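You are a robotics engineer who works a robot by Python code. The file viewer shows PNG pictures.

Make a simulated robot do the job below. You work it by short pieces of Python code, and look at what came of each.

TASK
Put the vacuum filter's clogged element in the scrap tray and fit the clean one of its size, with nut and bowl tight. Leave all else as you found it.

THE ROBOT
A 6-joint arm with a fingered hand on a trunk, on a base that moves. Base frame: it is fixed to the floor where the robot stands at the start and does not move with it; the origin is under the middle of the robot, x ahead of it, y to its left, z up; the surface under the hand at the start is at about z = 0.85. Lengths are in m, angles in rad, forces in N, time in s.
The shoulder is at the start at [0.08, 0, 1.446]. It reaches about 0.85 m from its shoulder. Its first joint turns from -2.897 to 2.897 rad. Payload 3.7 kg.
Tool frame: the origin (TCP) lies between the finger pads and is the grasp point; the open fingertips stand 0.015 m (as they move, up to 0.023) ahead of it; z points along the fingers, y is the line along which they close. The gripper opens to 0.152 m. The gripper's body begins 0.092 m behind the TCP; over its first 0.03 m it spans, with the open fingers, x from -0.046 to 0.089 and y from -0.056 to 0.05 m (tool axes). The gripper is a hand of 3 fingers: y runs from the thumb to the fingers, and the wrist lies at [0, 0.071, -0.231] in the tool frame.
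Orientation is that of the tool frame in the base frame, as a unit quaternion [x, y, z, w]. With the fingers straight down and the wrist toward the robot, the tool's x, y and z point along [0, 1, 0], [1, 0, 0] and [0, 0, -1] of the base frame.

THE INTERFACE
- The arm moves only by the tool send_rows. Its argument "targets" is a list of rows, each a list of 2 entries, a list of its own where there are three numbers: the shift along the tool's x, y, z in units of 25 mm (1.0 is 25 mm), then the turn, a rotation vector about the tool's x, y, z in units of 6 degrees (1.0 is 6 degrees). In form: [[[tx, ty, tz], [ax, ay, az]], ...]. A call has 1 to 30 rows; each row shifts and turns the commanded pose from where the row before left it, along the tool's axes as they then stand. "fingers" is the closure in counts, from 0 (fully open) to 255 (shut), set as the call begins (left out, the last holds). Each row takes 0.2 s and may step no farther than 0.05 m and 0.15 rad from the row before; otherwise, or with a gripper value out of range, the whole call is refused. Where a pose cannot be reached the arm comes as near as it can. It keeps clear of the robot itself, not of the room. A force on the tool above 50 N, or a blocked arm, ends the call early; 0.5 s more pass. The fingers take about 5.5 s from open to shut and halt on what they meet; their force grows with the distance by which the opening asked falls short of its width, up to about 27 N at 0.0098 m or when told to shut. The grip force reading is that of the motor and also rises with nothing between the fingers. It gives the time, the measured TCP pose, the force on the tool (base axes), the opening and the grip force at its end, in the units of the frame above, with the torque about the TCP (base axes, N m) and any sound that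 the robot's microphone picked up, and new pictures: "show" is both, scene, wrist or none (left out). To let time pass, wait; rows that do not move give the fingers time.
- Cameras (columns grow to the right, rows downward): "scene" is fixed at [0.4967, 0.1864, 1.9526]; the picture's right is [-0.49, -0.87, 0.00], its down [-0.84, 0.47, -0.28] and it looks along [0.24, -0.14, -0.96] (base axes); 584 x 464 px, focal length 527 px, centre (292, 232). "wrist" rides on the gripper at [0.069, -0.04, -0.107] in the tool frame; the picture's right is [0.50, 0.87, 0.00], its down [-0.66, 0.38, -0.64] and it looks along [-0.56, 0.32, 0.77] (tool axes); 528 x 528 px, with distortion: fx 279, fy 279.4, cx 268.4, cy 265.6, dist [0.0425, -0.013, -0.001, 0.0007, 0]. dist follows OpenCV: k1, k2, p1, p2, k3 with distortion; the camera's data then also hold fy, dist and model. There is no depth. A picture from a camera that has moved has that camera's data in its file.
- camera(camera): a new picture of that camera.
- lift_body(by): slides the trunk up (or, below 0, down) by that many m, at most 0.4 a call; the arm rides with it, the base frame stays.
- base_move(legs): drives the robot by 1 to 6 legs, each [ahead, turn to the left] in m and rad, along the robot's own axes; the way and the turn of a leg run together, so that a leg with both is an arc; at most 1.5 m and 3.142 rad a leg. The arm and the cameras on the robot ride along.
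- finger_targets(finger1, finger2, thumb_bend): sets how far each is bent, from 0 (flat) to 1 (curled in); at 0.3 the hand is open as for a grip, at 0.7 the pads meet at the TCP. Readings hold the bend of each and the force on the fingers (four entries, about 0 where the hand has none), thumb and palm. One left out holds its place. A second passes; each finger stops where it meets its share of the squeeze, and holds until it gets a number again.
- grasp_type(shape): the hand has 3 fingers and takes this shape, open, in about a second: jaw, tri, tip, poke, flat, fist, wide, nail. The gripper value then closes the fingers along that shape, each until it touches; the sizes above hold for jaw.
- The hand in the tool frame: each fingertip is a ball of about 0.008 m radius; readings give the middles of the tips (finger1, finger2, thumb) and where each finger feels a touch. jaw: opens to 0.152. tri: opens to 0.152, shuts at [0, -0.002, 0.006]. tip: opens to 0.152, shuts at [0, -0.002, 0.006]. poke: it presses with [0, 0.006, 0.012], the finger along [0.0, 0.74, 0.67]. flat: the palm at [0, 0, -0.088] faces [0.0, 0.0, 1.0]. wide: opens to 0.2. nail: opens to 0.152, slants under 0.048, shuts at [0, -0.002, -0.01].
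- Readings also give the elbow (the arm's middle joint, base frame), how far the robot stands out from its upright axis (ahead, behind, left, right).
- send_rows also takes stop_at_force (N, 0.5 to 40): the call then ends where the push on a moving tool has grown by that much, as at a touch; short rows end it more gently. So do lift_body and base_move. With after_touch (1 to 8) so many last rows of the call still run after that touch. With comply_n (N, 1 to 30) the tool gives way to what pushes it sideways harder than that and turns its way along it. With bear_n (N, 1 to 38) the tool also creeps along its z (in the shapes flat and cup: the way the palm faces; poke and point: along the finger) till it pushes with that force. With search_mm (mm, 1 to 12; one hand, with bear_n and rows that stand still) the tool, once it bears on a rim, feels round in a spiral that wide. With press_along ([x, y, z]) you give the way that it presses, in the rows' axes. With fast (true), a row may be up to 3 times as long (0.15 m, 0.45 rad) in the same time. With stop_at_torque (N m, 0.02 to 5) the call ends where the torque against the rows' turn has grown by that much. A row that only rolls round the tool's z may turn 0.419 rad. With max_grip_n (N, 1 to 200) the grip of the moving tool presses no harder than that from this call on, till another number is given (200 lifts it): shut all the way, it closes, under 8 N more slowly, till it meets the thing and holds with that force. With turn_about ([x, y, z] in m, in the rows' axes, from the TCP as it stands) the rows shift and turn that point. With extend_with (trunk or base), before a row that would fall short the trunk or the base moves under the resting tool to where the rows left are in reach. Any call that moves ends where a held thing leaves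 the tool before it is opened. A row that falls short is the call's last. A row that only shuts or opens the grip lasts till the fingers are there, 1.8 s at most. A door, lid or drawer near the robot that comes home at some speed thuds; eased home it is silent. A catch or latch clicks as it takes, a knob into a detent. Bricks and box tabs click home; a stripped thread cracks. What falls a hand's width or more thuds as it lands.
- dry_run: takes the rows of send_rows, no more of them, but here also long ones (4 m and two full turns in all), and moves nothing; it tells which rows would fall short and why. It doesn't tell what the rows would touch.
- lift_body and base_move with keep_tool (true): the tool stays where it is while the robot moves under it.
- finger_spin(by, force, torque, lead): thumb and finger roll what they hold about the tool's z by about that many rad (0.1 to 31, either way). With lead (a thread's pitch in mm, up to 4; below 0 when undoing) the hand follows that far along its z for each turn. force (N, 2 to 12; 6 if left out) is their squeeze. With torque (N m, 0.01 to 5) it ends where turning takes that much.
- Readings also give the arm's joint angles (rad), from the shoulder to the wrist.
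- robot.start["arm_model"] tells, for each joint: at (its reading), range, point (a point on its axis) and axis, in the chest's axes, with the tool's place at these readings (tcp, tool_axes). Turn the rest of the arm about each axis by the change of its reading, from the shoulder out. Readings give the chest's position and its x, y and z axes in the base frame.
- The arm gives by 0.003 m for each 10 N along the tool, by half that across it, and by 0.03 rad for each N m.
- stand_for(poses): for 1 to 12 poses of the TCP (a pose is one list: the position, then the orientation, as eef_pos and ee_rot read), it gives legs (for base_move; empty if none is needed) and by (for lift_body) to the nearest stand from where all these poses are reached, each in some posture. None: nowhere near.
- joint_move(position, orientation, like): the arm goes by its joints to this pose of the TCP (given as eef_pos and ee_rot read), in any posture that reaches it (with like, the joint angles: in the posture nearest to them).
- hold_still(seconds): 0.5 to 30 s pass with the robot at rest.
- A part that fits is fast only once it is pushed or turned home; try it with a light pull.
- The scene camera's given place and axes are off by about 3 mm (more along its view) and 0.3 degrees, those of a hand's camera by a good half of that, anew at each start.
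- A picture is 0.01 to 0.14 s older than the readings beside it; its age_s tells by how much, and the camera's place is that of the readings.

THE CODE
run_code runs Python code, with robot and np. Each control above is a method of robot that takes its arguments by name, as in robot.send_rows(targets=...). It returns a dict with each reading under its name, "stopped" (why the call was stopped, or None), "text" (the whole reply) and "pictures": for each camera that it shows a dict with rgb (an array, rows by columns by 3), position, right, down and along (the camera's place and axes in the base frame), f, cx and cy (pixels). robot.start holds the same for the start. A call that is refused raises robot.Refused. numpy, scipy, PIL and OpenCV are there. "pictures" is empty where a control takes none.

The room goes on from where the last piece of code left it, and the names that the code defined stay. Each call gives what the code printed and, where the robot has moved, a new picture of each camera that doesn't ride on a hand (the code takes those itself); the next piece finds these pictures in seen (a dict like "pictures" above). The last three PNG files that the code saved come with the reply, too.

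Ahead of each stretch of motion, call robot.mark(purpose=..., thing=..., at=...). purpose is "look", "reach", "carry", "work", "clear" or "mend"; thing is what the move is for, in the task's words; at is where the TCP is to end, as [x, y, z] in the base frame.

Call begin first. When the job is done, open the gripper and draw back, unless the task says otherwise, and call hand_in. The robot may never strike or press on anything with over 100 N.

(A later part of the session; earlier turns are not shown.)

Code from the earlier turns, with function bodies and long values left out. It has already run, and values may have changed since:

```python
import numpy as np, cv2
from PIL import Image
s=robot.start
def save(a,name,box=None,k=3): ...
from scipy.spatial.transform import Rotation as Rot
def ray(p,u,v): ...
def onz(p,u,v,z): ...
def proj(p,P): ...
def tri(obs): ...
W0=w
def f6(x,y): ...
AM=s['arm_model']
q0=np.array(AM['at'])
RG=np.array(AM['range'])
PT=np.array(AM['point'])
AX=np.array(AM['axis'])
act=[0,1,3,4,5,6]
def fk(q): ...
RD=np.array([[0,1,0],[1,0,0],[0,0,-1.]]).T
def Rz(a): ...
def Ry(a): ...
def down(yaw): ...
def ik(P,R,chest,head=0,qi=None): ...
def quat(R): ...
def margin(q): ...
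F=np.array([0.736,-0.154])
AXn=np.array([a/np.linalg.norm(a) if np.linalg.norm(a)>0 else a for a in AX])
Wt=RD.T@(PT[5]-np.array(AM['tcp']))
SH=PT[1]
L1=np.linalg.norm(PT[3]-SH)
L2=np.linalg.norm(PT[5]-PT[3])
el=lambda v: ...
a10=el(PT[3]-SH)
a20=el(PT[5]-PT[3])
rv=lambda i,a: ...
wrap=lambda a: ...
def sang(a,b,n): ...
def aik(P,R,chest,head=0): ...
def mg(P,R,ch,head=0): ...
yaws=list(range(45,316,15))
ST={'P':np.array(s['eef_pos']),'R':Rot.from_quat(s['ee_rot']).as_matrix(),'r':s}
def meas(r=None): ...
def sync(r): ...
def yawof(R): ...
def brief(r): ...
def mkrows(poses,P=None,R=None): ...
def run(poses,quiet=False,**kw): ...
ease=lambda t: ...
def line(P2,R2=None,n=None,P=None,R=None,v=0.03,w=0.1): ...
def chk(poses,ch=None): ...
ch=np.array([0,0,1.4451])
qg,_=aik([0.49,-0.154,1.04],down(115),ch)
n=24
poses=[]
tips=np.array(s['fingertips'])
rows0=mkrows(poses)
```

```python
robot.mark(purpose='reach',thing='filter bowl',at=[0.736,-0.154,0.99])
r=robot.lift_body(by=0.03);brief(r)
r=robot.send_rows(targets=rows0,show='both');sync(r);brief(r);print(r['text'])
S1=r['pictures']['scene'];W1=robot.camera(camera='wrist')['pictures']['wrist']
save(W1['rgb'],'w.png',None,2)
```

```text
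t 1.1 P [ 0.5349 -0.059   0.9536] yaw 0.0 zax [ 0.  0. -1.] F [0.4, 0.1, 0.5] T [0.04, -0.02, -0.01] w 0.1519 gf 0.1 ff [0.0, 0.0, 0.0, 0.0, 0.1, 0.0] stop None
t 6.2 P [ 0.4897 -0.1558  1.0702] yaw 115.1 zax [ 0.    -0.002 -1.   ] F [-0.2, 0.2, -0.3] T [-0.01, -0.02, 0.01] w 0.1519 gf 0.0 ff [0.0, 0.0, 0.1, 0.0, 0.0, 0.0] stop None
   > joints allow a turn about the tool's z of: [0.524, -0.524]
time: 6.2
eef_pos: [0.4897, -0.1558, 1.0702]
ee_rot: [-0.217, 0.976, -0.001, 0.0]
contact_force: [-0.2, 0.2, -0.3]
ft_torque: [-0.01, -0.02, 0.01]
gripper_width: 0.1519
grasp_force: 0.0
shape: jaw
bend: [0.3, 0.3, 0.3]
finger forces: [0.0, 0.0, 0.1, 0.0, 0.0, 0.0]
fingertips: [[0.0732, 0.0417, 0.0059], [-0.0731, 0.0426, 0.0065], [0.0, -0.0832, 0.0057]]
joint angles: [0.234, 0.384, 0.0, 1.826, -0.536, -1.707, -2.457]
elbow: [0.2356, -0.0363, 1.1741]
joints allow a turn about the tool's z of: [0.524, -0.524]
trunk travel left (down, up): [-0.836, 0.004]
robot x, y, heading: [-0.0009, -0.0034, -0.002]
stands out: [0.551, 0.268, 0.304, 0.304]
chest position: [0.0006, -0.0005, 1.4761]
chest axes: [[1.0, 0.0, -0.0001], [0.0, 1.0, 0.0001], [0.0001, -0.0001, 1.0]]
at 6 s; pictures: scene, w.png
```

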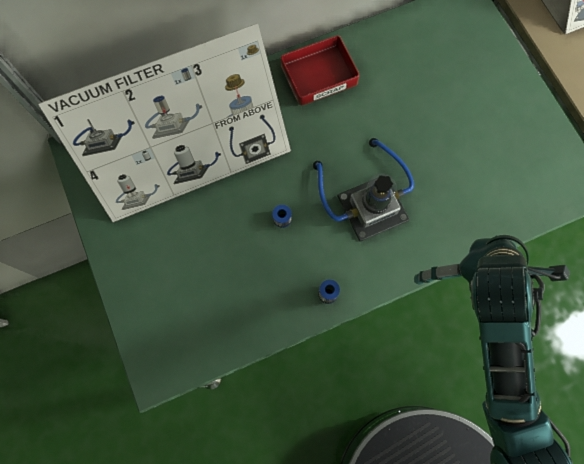

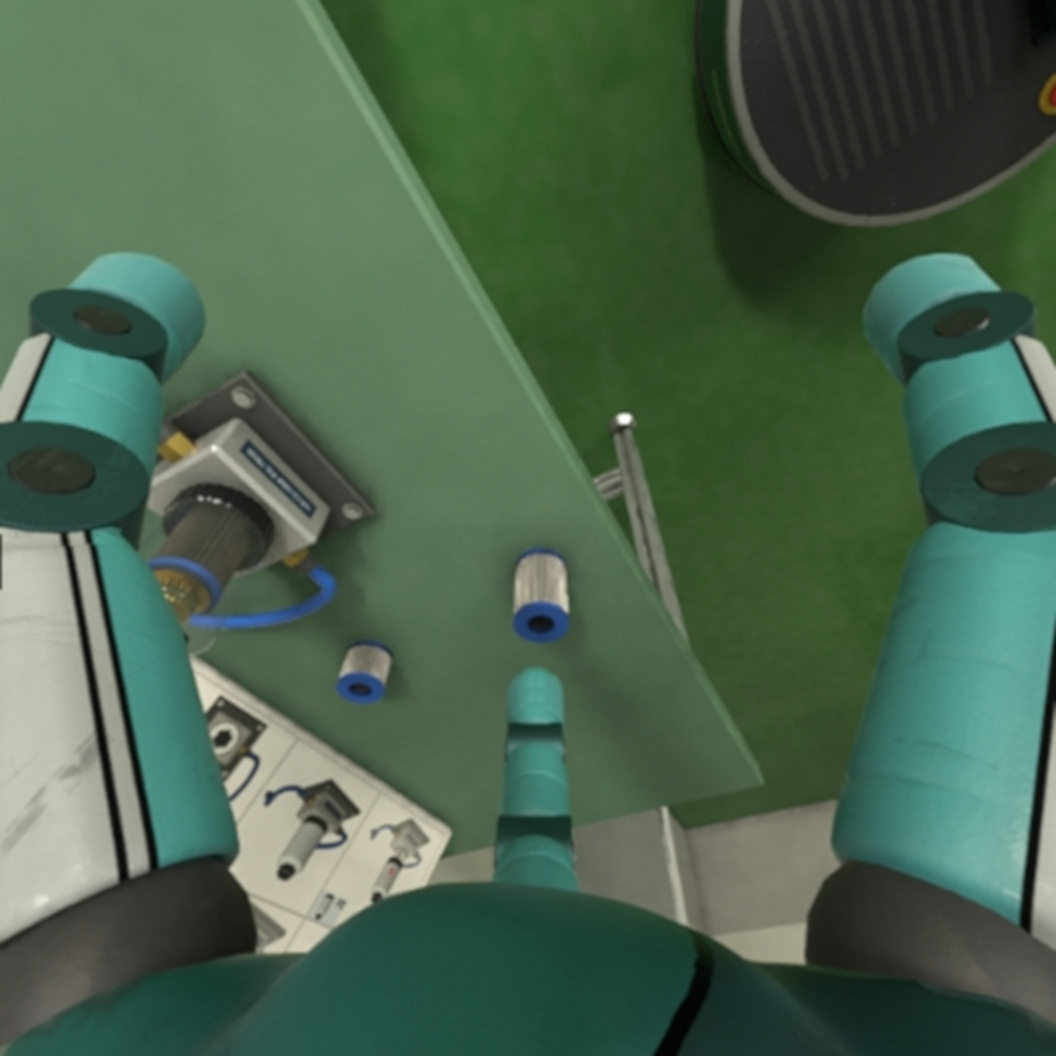

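```python
def snap(cam='wrist',n=6):
    ps=[robot.camera(camera=cam)['pictures'][cam] for i in range(n)]
    p=dict(ps[-1]);p['rgb']=np.mean([q['rgb'].astype(float) for q in ps],0).round().astype(np.uint8);return p
def circ(c,r,n=90):
    t=np.linspace(0,2*np.pi,n);return np.array(c)+np.stack([r*np.cos(t),r*np.sin(t),0*t],1)
def view(p,name,box,k,curves=(),gam=1.0,grid=0):
    a=p['rgb'][box[1]:box[3],box[0]:box[2]];a=(255*(a/255.)**gam).astype(np.uint8)
    a=cv2.resize(a,None,fx=k,fy=k,interpolation=cv2.INTER_CUBIC)
    cols=[(255,0,0),(255,255,0),(0,255,255),(255,0,255),(0,255,0),(255,128,0)]
    for i,c in enumerate(curves):
        uv=(proj(p,c)-box[:2]+.5)*k-.5
        for x,y in uv: cv2.circle(a,(int(round(x)),int(round(y))),1,cols[i%6],-1)
    Image.fromarray(a).save(name)
def px(box,k): return lambda x,y:(box[0]+(x+.5)/k-.5,box[1]+(y+.5)/k-.5)
W1=snap();S1=snap('scene')
h=px((0,0),2)
print('B',tri([(S1,*px((309,271),20)(415,367)),(W1,*h(541,623))]))
print('A',tri([(S1,*px((262,195),20)(400,370)),(W1,*h(360,688))]))
print('bolt',tri([(W1,*h(352,511)),(W0,*h(797,621))]),tri([(W1,*h(243,397)),(W0,*h(642,720))]))
print('corner',tri([(W1,*h(376,514)),(W0,*h(795,585))]))
view(W1,'a.png',(60,175,200,335),7);view(W1,'b.png',(160,265,300,360),8);view(S1,'c.png',(330,165,420,245),12,gam=.7)
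```

```text
B (array([0.6193, 0.0318, 0.9134]), [0.0006, 0.0006])
A (array([0.8121, 0.0335, 0.8901]), [0.0, 0.0])
bolt (array([ 0.69  , -0.0977,  0.8653]), [0.0013, 0.0013]) (array([ 0.678 , -0.195 ,  0.8662]), [0.0011, 0.0011])
corner (array([ 0.6798, -0.0849,  0.8604]), [0.003, 0.003])
at 6 s; pictures: a.png, b.png, c.png
```

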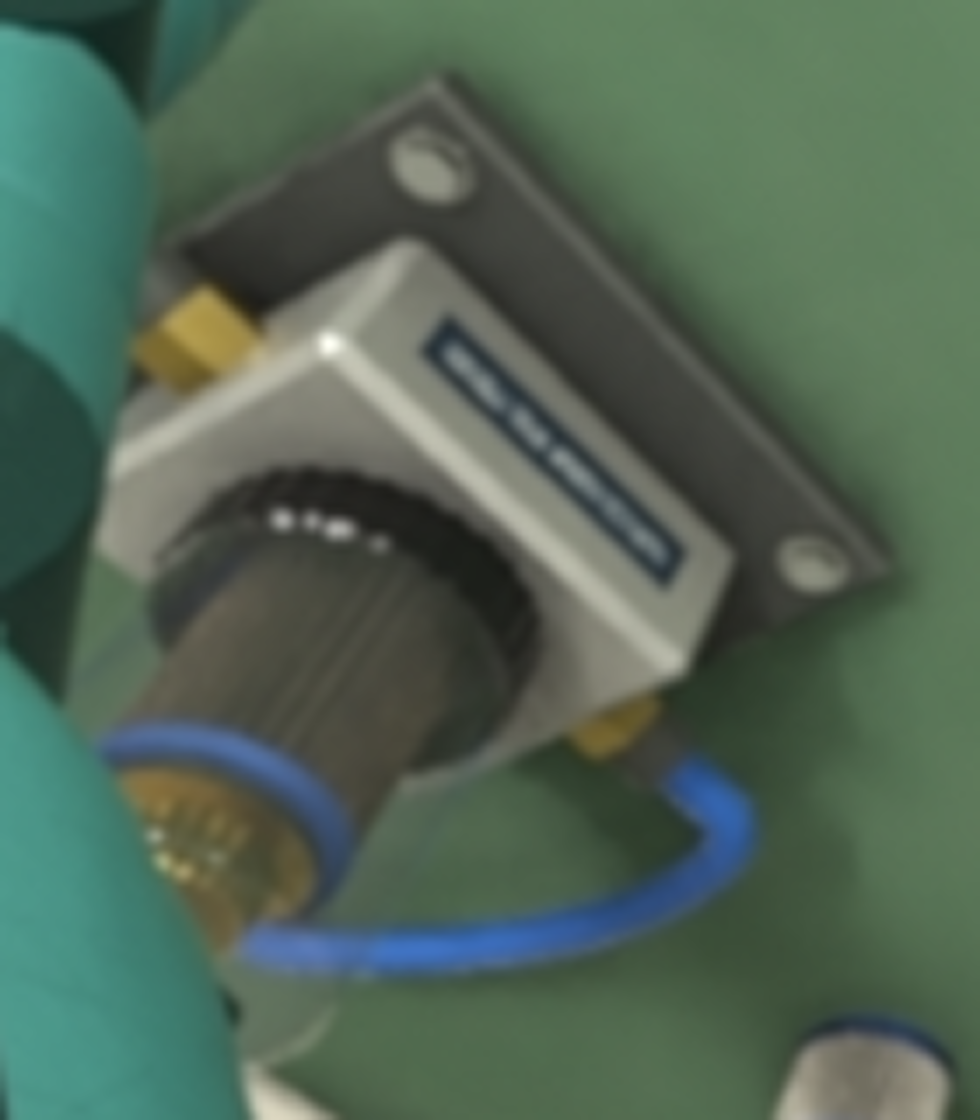

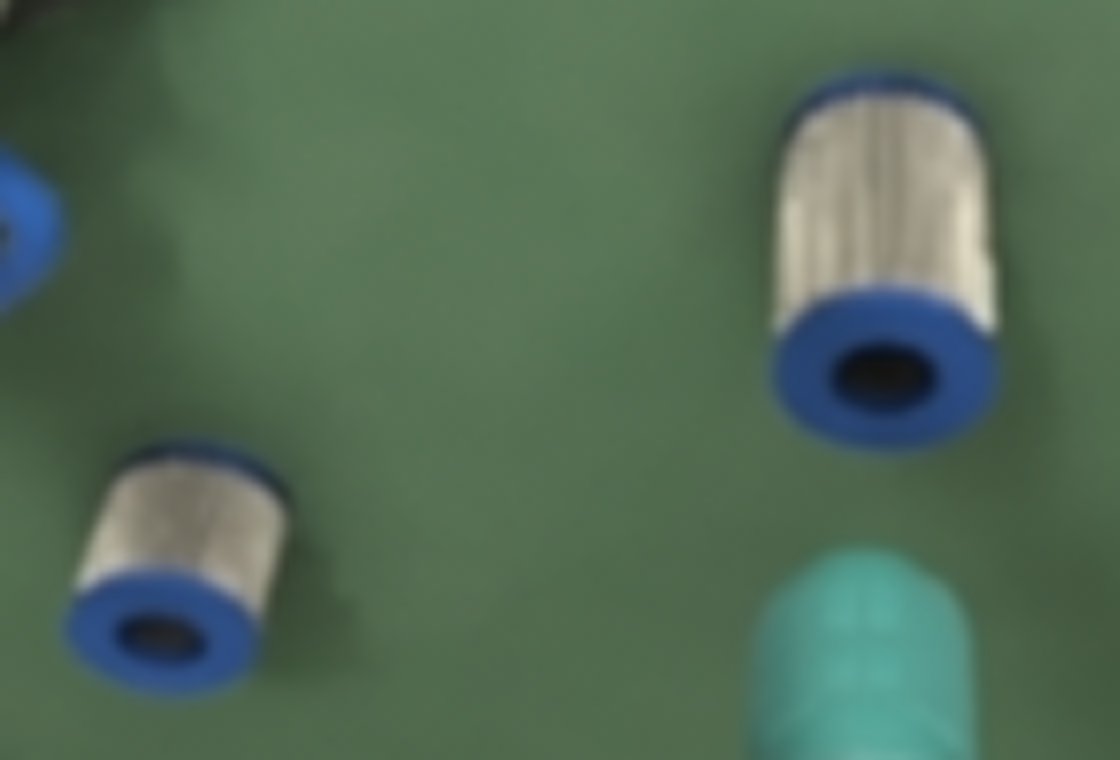

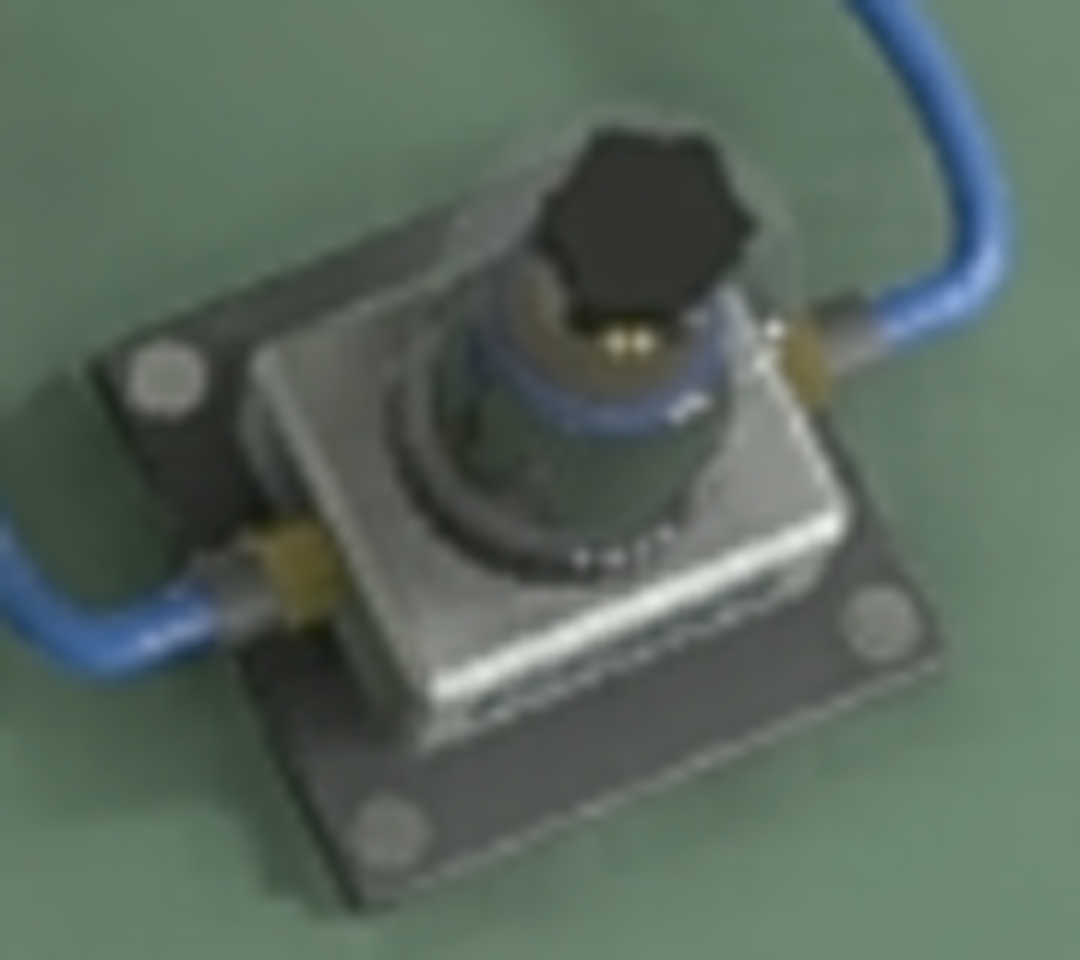

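```python
c=px((330,165),12);a=px((60,175),7)
print(tri([(S1,*c(388,830)),(W1,*a(812,565))]),tri([(S1,*c(882,622)),(W1,*a(430,168))]),tri([(S1,*c(832,522)),(W1,*a(328,345))]))
C=onz(S1,*c(548,436),0.9);print(C)
for z in (0.99,1.0,1.01,1.02,1.03): print(onz(S1,*c(644,220),z))
zs=np.arange(.95,1.08,.002);zk=zs[np.argmin([np.linalg.norm(onz(S1,*c(644,220),z)[:2]-C[:2]) for z in zs])];print(zk)
if zk<1.035:
    r=robot.base_move(legs=[[0.235,0]]);sync(r);brief(r);print(r['robot x, y, heading'],r['chest position'])
    W2=snap();view(W2,'w.png',(0,0,528,528),2)
```

```text
(array([ 0.6935, -0.0971,  0.8642]), [0.0008, 0.0008]) (array([ 0.6829, -0.1951,  0.8635]), [0.0011, 0.0011]) (array([ 0.6977, -0.1868,  0.8967]), [0.0, 0.0])
[ 0.7352 -0.1507  0.9   ]
[ 0.7387 -0.1553  0.99  ]
[ 0.7362 -0.1517  1.    ]
[ 0.7337 -0.1482  1.01  ]
[ 0.7312 -0.1446  1.02  ]
[ 0.7287 -0.1411  1.03  ]
1.004
t 8.5 P [ 0.7269 -0.1562  1.069 ] yaw 115.0 zax [-0.002 -0.002 -1.   ] F [-0.3, 1.1, 0.5] T [0.04, 0.01, 0.01] w 0.1519 gf 0.0 ff [0.0, 0.0, 0.0, 0.0, 0.0, 0.1] stop None
[0.2318, -0.0011, -0.001] [0.2378, -0.001, 1.4765]
at 8 s; pictures: scene, w.png
```

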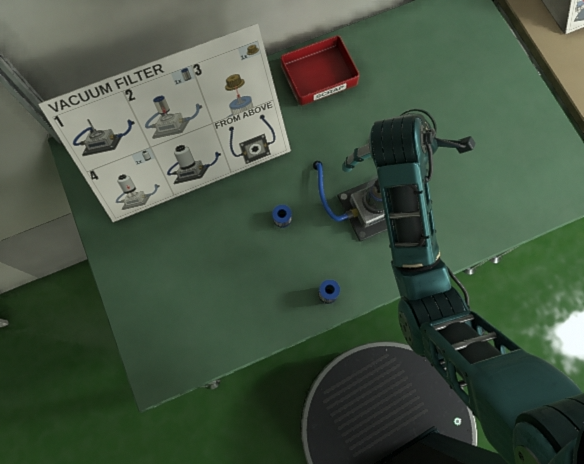

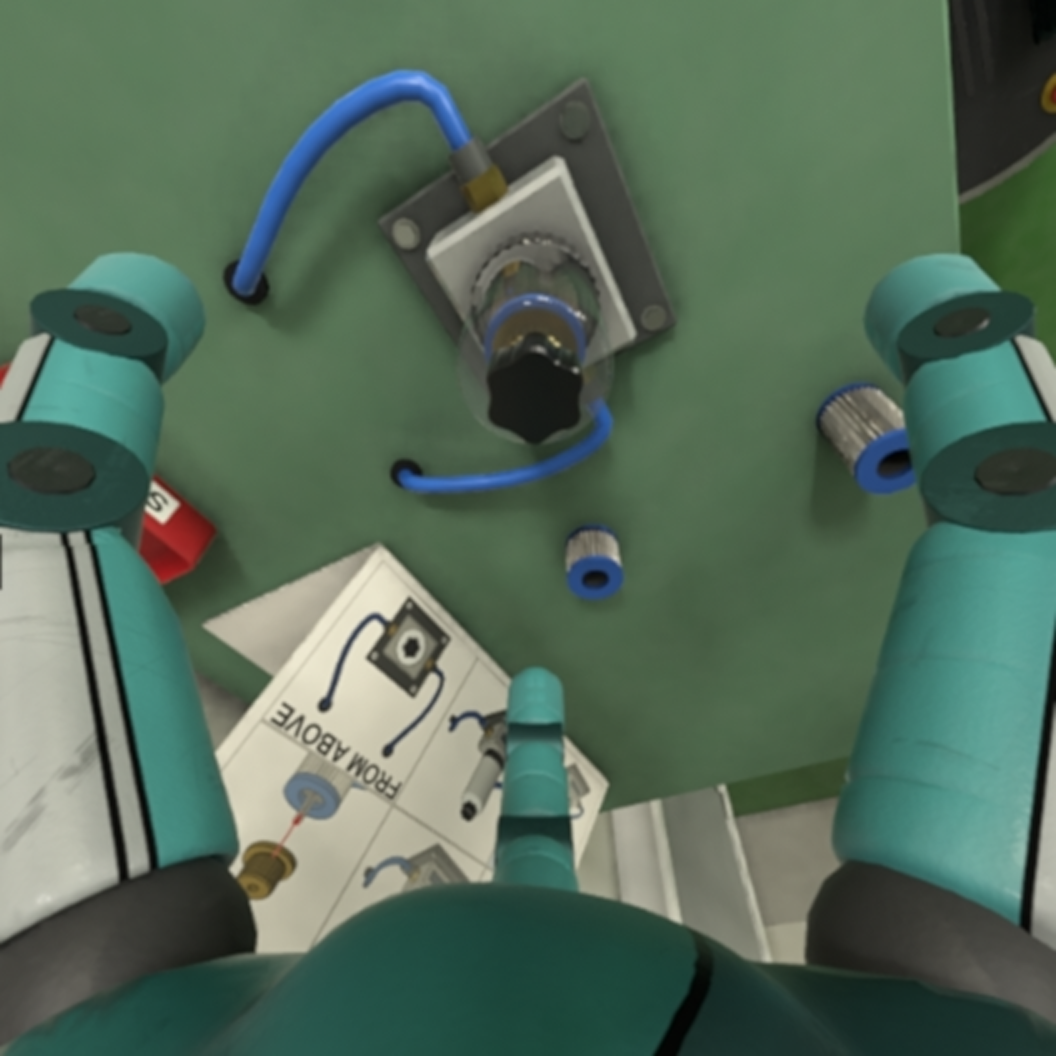

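```python
print('b1',tri([(W2,*h(653,317)),(W1,*a(812,565)),(W0,*h(797,621))]))
print('b2',tri([(W2,*h(574,122)),(W1,*a(430,168)),(W0,*h(642,720))]))
print('b3',onz(W2,*h(405,235),.864),onz(W2,*h(653,317),.864),onz(W2,*h(574,122),.864))
print('A',tri([(W2,*h(595,578)),(W1,*h(360,688))]),'B',tri([(W2,*h(893,462)),(W1,*h(541,623))]))
print('knob',tri([(W2,*h(535,401)),(S1,*c(644,220))]))
F=np.array([0.7345,-0.1505])
cv=[circ([*F,1.004],.0175),circ([*F,.967],.021),circ([*F,.9],.029),circ([*F,.99],.028)]
view(W2,'a.png',(205,100,330,235),8,gam=.7);view(W2,'b.png',(205,100,330,235),8,cv);view(W1,'c.png',(60,175,200,335),7,cv)
```

```text
b1 (array([ 0.6905, -0.098 ,  0.8648]), [0.0004, 0.0015, 0.0013])
b2 (array([ 0.6794, -0.1951,  0.8655]), [0.001, 0.001, 0.0019])
b3 [ 0.7735 -0.2053  0.864 ] [ 0.6905 -0.0981  0.864 ] [ 0.6803 -0.1945  0.864 ]
A (array([0.8075, 0.0299, 0.8933]), [0.0006, 0.0006]) B (array([0.6185, 0.0307, 0.9128]), [0.0013, 0.0013])
knob (array([ 0.7338, -0.1509,  1.0013]), [0.002, 0.002])
at 8 s; pictures: a.png, b.png, c.png
```

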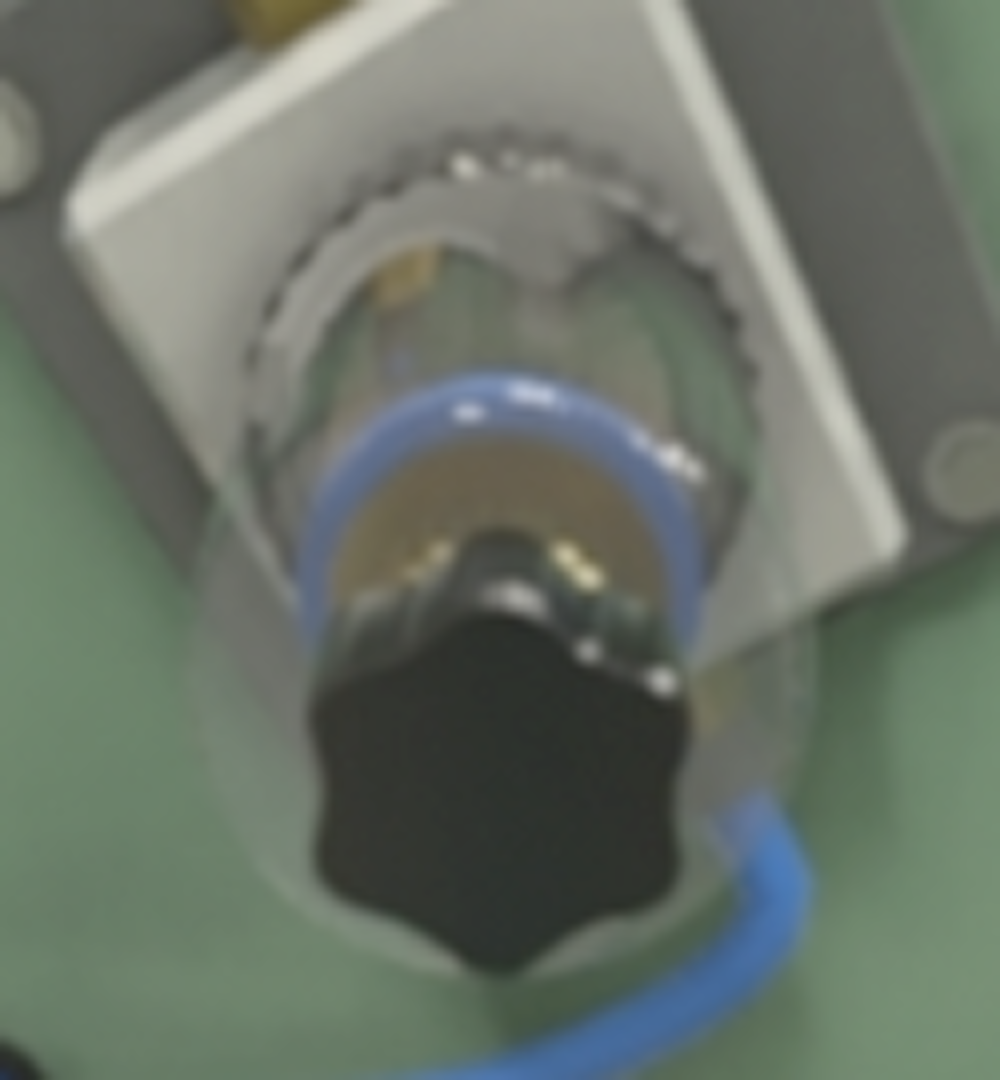

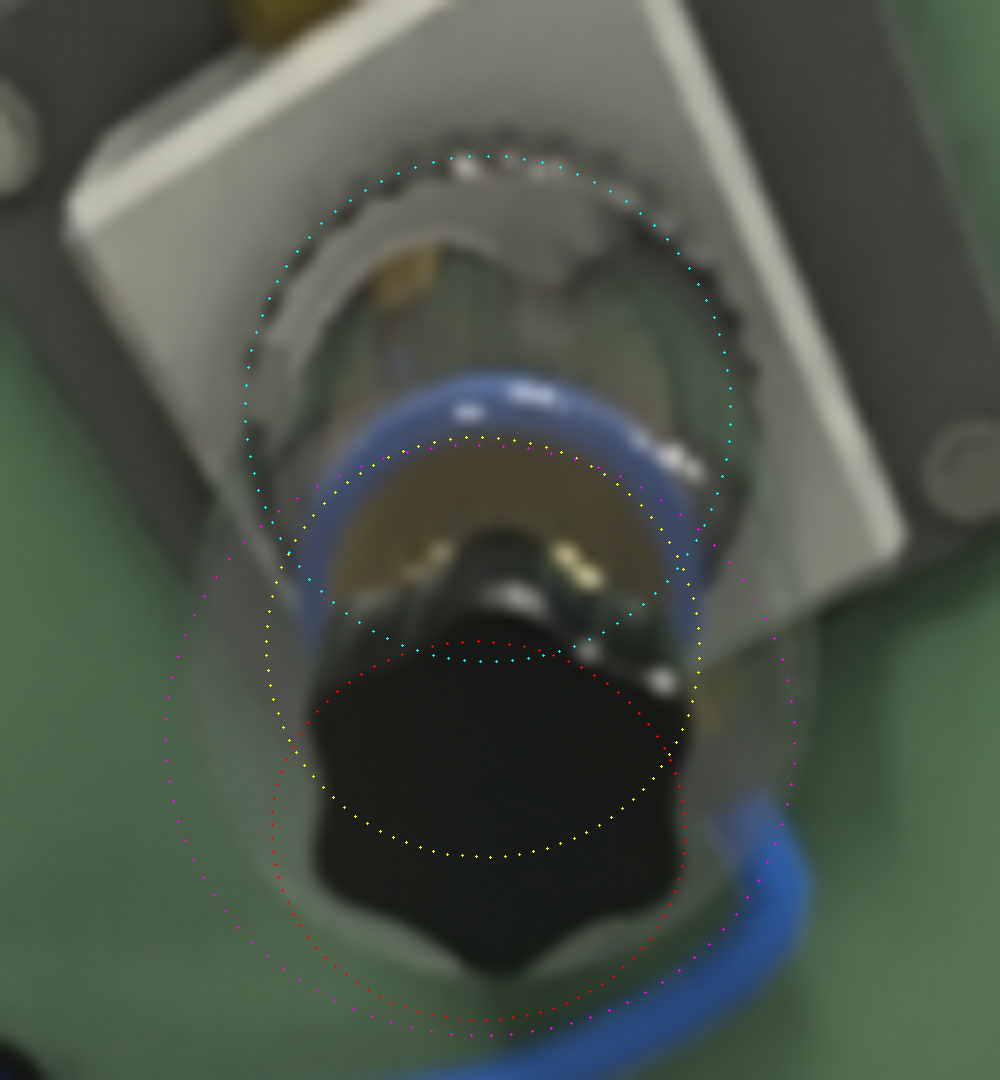

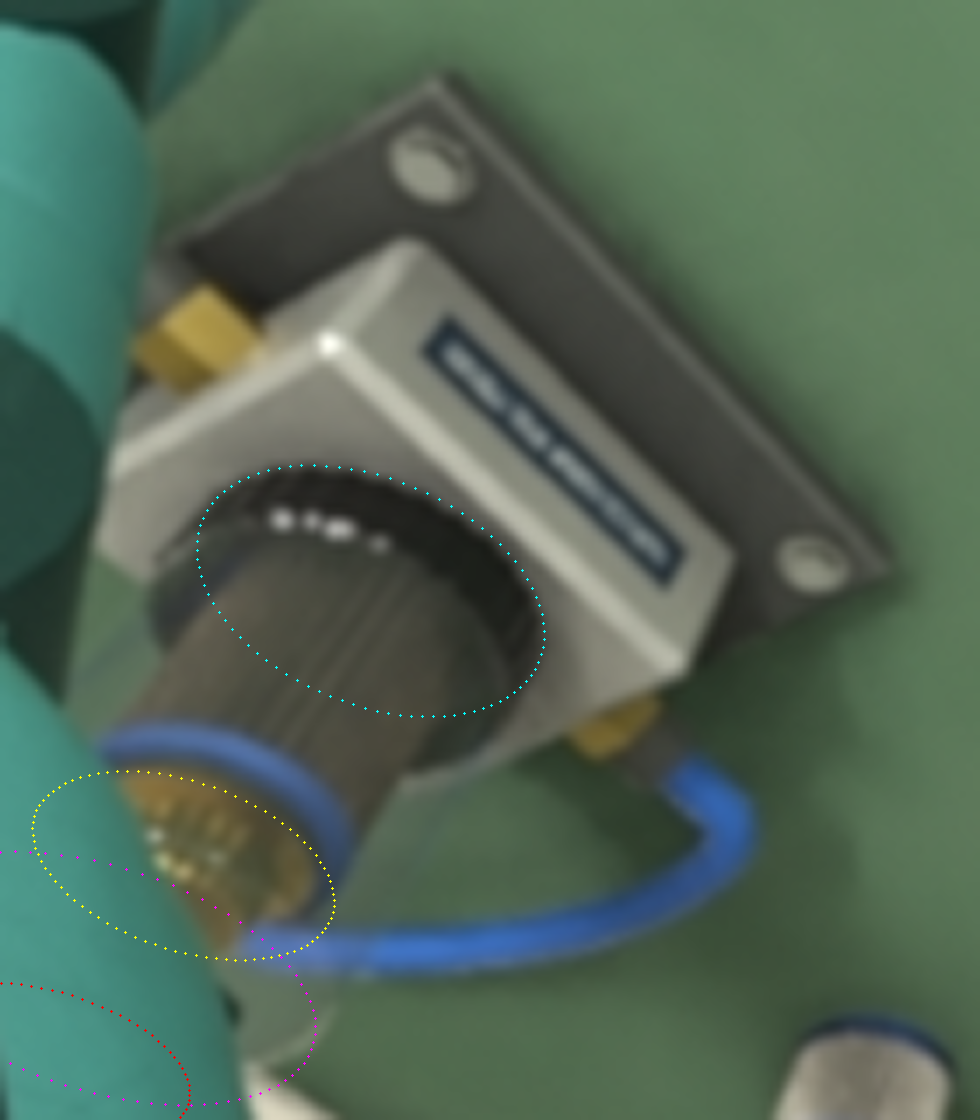

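```python
F=np.array([0.732,-0.1517])
r=robot.grasp_type(shape='tip');brief(r)
ps=line([*F,1.028],down(85),n=12);chk(ps)
r=run(ps+[ps[-1]]*2,fingers=160);print(r['fingertips'],r['bend'],r['chest position'])
W3=snap();cv=[circ([*F,1.002],.0175),circ([*F,.988],.0175),circ([*F,.9],.030)]
view(W3,'w.png',(0,0,528,528),2,cv);view(W3,'a.png',(200,110,340,280),6,cv,gam=.7)
```

```text
t 9.4 P [ 0.7242 -0.1573  1.0709] yaw 115.0 zax [ 0.    -0.002 -1.   ] F [-0.4, -0.2, -0.5] T [0.04, 0.0, 0.01] w 0.1519 gf 0.1 ff [0.0, 0.0, 0.0, 0.1, 0.1, 0.1] stop None
margins [0.3, 0.3, 0.29, 0.28, 0.26, 0.25, 0.23, 0.21, 0.2, 0.19, 0.18, 0.17]
t 12.2 P [ 0.7305 -0.1517  1.0288] yaw 85.0 zax [ 0.002 -0.    -1.   ] F [0.3, -0.3, -0.7] T [-0.01, -0.01, 0.01] w 0.0564 gf 0.0 ff [0.0, 0.1, 0.0, 0.0, 0.0, 0.0] stop None
   > mean force: [-0.3, 0.08, 0.41]
   > joints allow a turn about the tool's z of: [0.349, -1.047]
[[0.0307, 0.0181, 0.0063], [-0.031, 0.0171, 0.0063], [-0.0001, -0.0368, 0.0056]] [0.55, 0.55, 0.55] [0.2342, -0.0011, 1.4767]
at 12 s; pictures: scene, w.png, a.png
```

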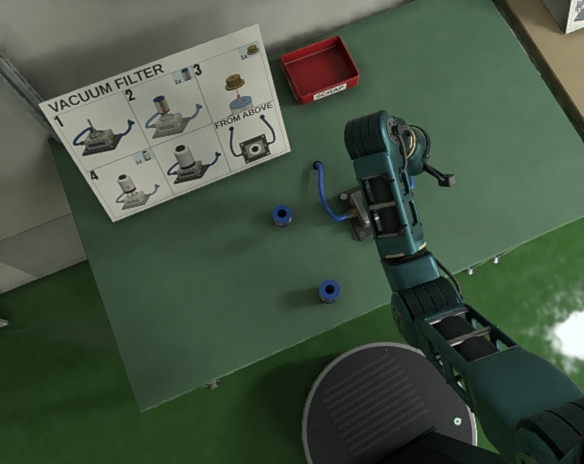

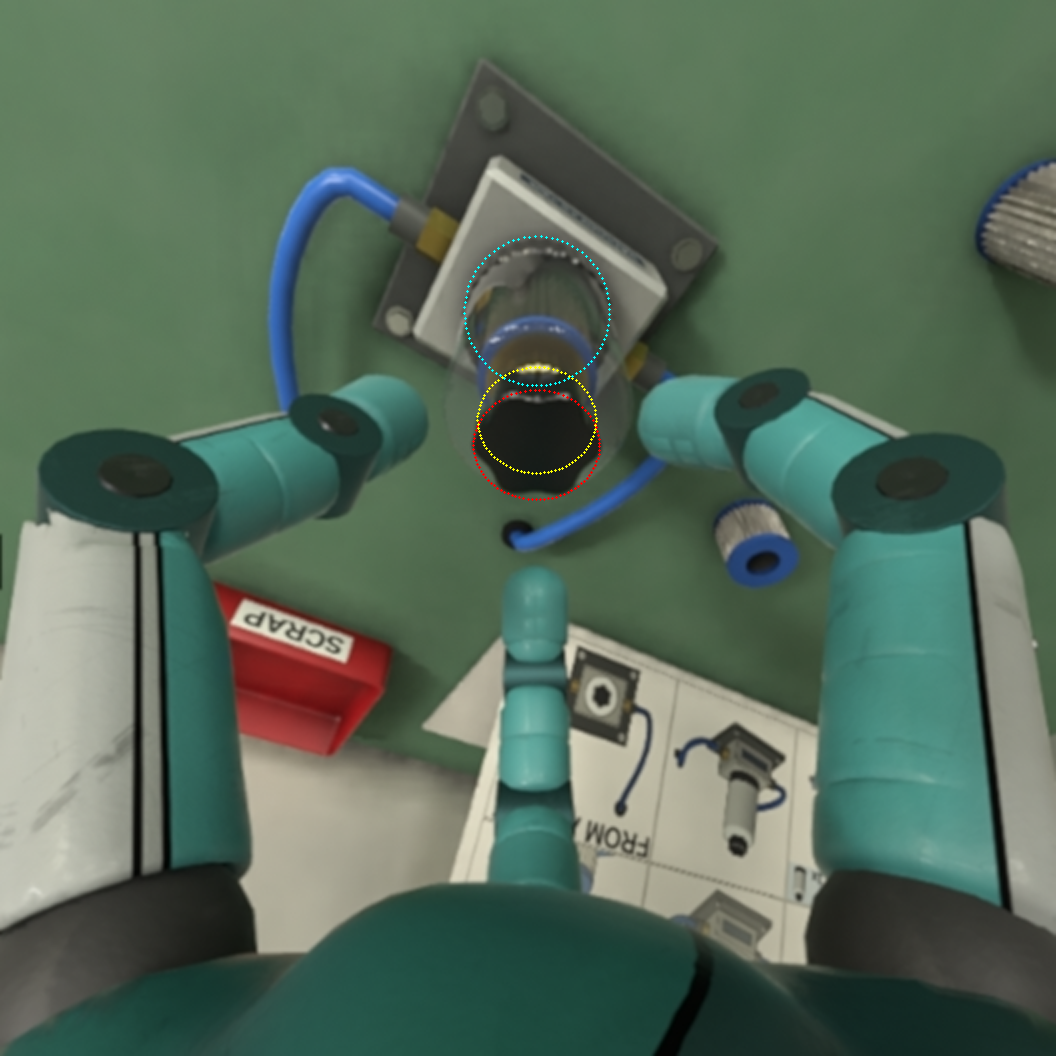

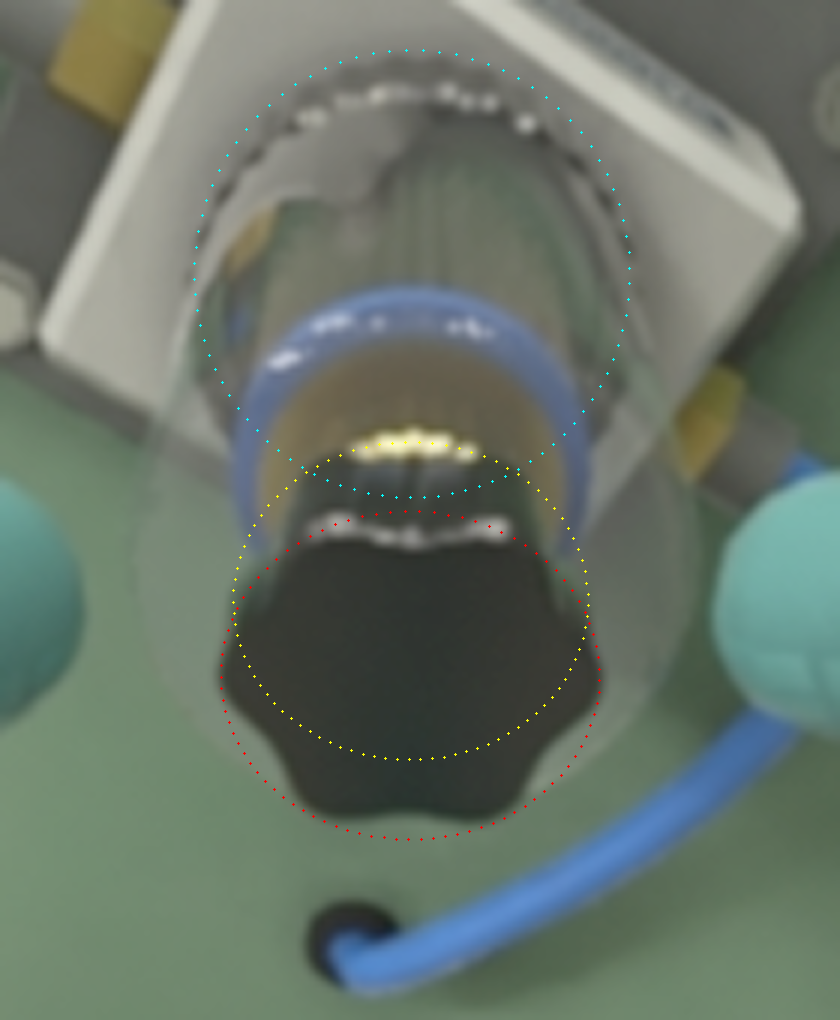

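```python
sync(ST['r'])
r=run(line([*F,1.0025],down(85),n=5),stop_at_force=4)
hold=lambda n:[(ST['P'],ST['R'])]*n
r=run(hold(3),fingers=255);print(r['fingertips'])
W4=snap();view(W4,'w.png',(0,0,528,528),2,cv)
```

```text
t 13.9 P [ 0.7313 -0.152   1.0029] yaw 85.1 zax [ 0.002 -0.    -1.   ] F [0.6, 0.1, -0.2] T [-0.03, 0.02, 0.0] w 0.0564 gf 0.0 ff [0.1, 0.0, 0.0, 0.0, 0.0, 0.0] stop None
   > joints allow a turn about the tool's z of: [0.349, -1.047]
t 15.9 P [ 0.731  -0.1542  1.0014] yaw 85.1 zax [ 0.002 -0.    -1.   ] F [0.7, -1.8, -0.1] T [0.04, 0.01, 0.01] w 0.0309 gf 27.4 ff [23.4, 22.5, 0.0, 0.0, 22.9, 0.0] stop None
   > mean force: [0.03, -0.7, 0.03]
   > touch: [[0.016, 0.0095, 0.0048], [-0.0148, 0.0101, 0.0056], [0.0011, -0.0147, 0.0049]]
   > joints allow a turn about the tool's z of: [0.349, -1.047]
[[0.02, 0.0121, 0.0048], [-0.0195, 0.0103, 0.0052], [-0.0001, -0.0194, 0.0046]]
at 16 s; pictures: scene, w.png
```

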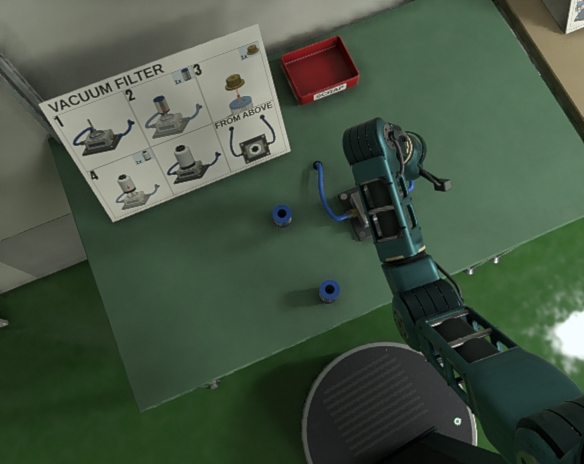

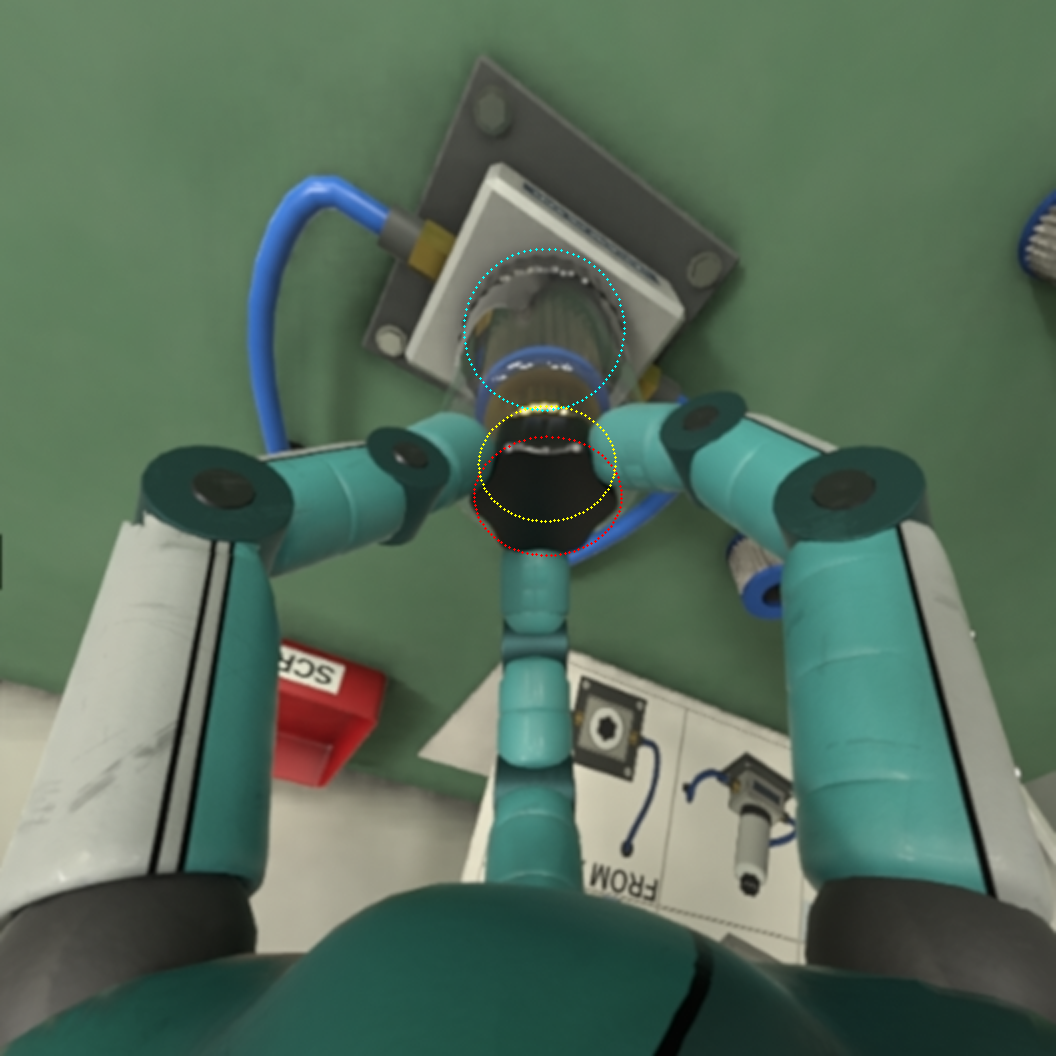

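```python
def tipc(r=None):
    r=r or ST['r'];t=np.array(r['fingertips']);A=np.c_[2*t[:,:2],np.ones(3)];x=np.linalg.solve(A,(t[:,:2]**2).sum(1))
    ct=np.array([x[0],x[1],t[:,2].mean()]);P,R=meas(r);return ct,P+R@ct,np.sqrt(x[2]+x[0]**2+x[1]**2)
print(tipc())
robot.mark(purpose='work',thing='filter bowl (unscrew)',at=[0.731,-0.152,1.003])
ct=tipc()[0]
st=np.diff([ease(i/8) for i in range(9)])
r=robot.send_rows(targets=[[[0,0,0],[0,0,-10*float(k)]] for k in st],turn_about=[float(ct[0]),float(ct[1]),0],stop_at_torque=1.5);sync(r);brief(r);print(tipc())
W5=snap();view(W5,'w.png',(0,0,528,528),2,cv)
```

```text
(array([0.0007, 0.0023, 0.0049]), array([ 0.7306, -0.1519,  0.9965]), np.float64(0.021693348314341308))
t 18.0 P [ 0.7331 -0.1519  1.0016] yaw 145.2 zax [ 0.001  0.003 -1.   ] F [-0.4, -2.0, 0.0] T [0.01, 0.02, -0.02] w 0.0308 gf 27.1 ff [25.3, 23.7, 0.1, 0.0, 22.0, 0.1] stop None
   > touch: [[0.0156, 0.0106, 0.0045], [-0.0146, 0.0104, 0.0052], [0.0011, -0.0149, 0.0048]]
   > joints allow a turn about the tool's z of: [1.396, 0.0]
(array([0.0011, 0.0026, 0.0048]), array([ 0.7304, -0.1513,  0.9968]), np.float64(0.02200891258720562))
at 18 s; pictures: scene, w.png
```

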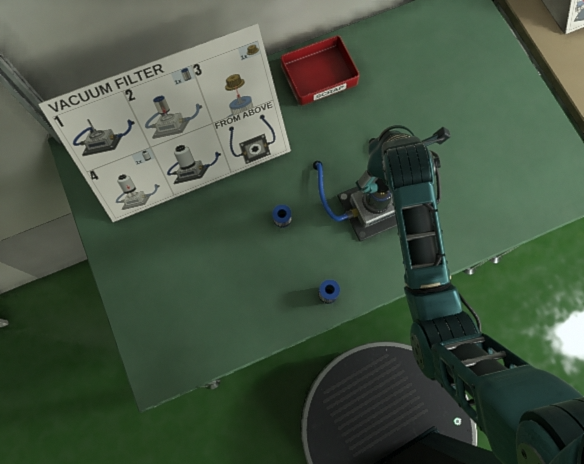

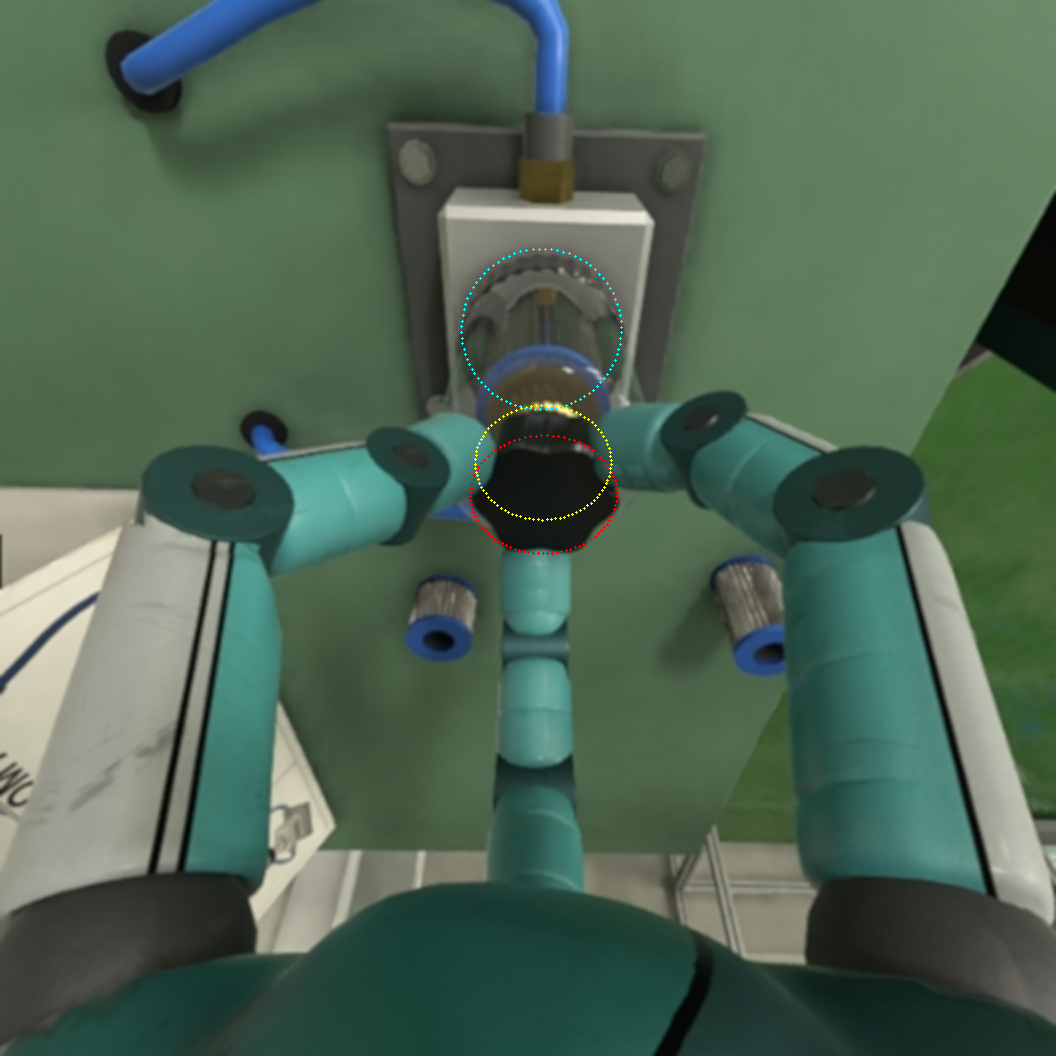

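```python
r=robot.finger_spin(by=-6.3,force=10,lead=-2.5);sync(r);brief(r);print(tipc(),r['joint angles'])
W6=snap();view(W6,'w.png',(0,0,528,528),2,cv)
```

```text
t 82.1 P [ 0.7329 -0.1516  1.0044] yaw 125.7 zax [-0.008 -0.009 -1.   ] F [0.1, -0.9, 0.0] T [-0.01, 0.0, -0.05] w 0.0429 gf 0.0 ff [0.1, 0.2, 0.0, 0.0, 0.0, 0.0] stop None
   > mean force: [-0.23, 0.09, 0.25]
   > fingers rolled: -4.887
   > strokes: 9
(array([0.0007, 0.0002, 0.0065]), array([ 0.7321, -0.1519,  0.9979]), np.float64(0.02957891156941679)) [0.236, 0.304, 0.0, 1.684, -0.445, -1.44, -2.505]
at 82 s; pictures: scene, w.png
```

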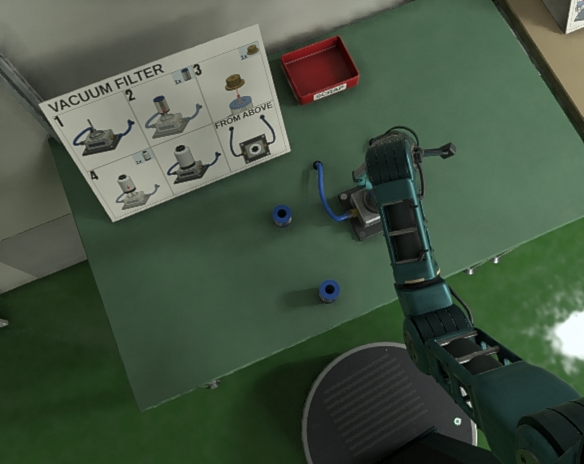

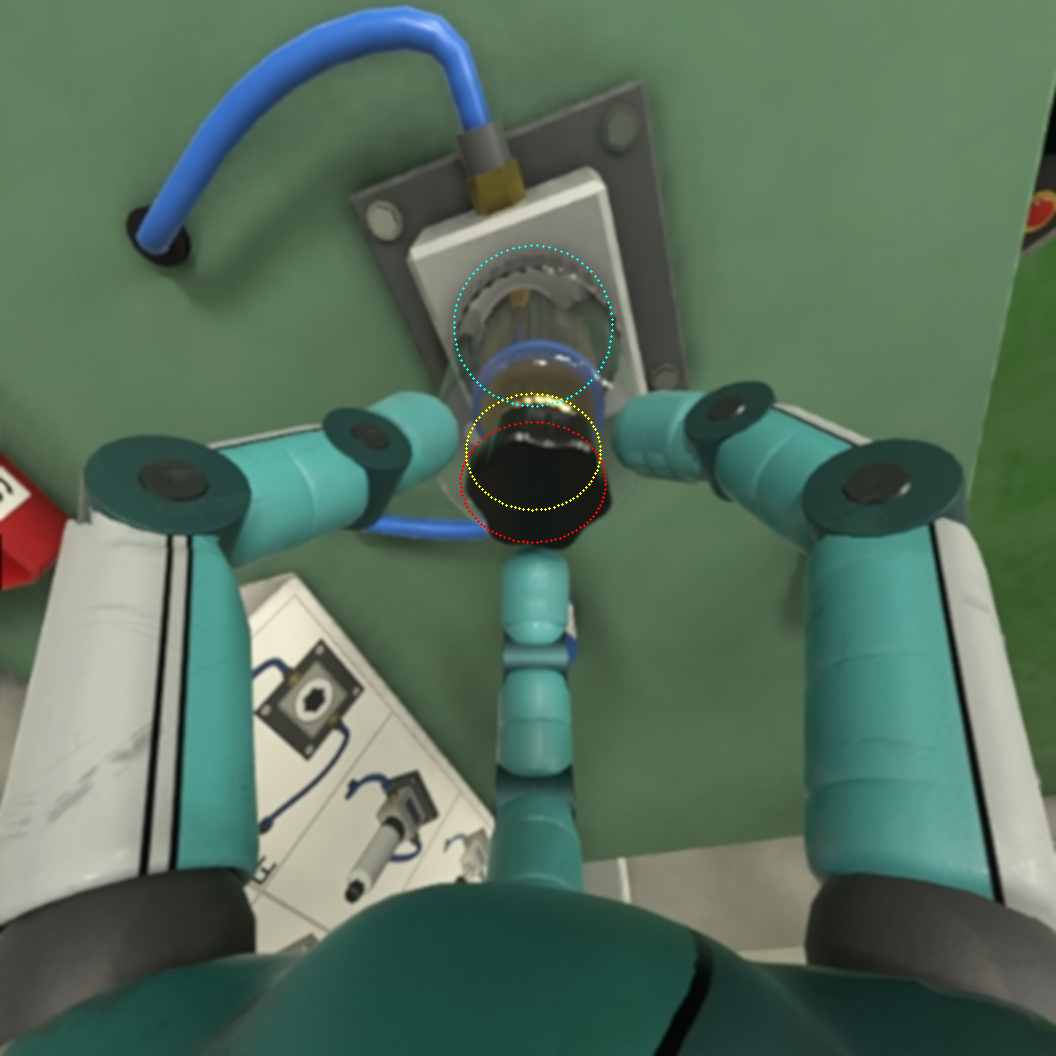

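```python
for W,P in ((W3,[0.7305,-0.1517,1.0288]),(W4,[0.731,-0.1542,1.0014]),(W5,[0.7331,-0.1519,1.0016]),(W6,[0.7329,-0.1516,1.0044])):
    d=np.array(P)-W['position'];print(d@W['right'],d@W['down'],d@W['along'])
print(r['text'])
chk([([*F,1.006],down(y)) for y in range(55,166,5)])
for y in (66,70,150,154): print(y,robot.dry_run(targets=mkrows(line([*F,1.008],down(y))))['text'].split('\n')[0])
```

```text
0.0003328299999999884 -0.006757930000000016 0.13394454
0.000549260000000011 -0.009240709999999997 0.13231781999999997
0.00031809000000003696 -0.008085389999999951 0.13407424999999992
-0.001818740000000029 -0.008977839999999992 0.13367294
time: 82.1
eef_pos: [0.7329, -0.1516, 1.0044]
ee_rot: [-0.307, 0.952, -0.003, -0.005]
contact_force: [0.1, -0.9, 0.0]
mean force: [-0.23, 0.09, 0.25]
ft_torque: [-0.01, 0.0, -0.05]
gripper_width: 0.0429
grasp_force: 0.0
shape: tip
bend: [0.59, 0.59, 0.58]
finger forces: [0.1, 0.2, 0.0, 0.0, 0.0, 0.0]
fingertips: [[0.0264, 0.0149, 0.0063], [-0.0253, 0.0142, 0.0063], [0.0007, -0.0294, 0.0068]]
joint angles: [0.236, 0.304, 0.0, 1.684, -0.445, -1.44, -2.505]
elbow: [0.4471, -0.0309, 1.1603]
trunk travel left (down, up): [-0.836, 0.004]
robot x, y, heading: [0.2318, -0.0011, -0.001]
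stands out: [0.551, 0.268, 0.304, 0.304]
chest position: [0.2349, -0.0005, 1.4744]
chest axes: [[1.0, -0.002, 0.0], [0.002, 1.0, 0.0], [0.0, 0.0, 1.0]]
fingers rolled: -4.887
strokes: 9
margins [-0.03, 0.01, 0.05, 0.09, 0.14, 0.18, 0.23, 0.27, 0.32, 0.36, 0.4, 0.45, 0.49, 0.52, 0.51, 0.42, 0.33, 0.24, 0.15, 0.05, -0.04, -0.14, -0.05]
66 every row is in reach
70 every row is in reach
150 every row is in reach
154 every row is in reach
at 82 s; pictures: scene
```

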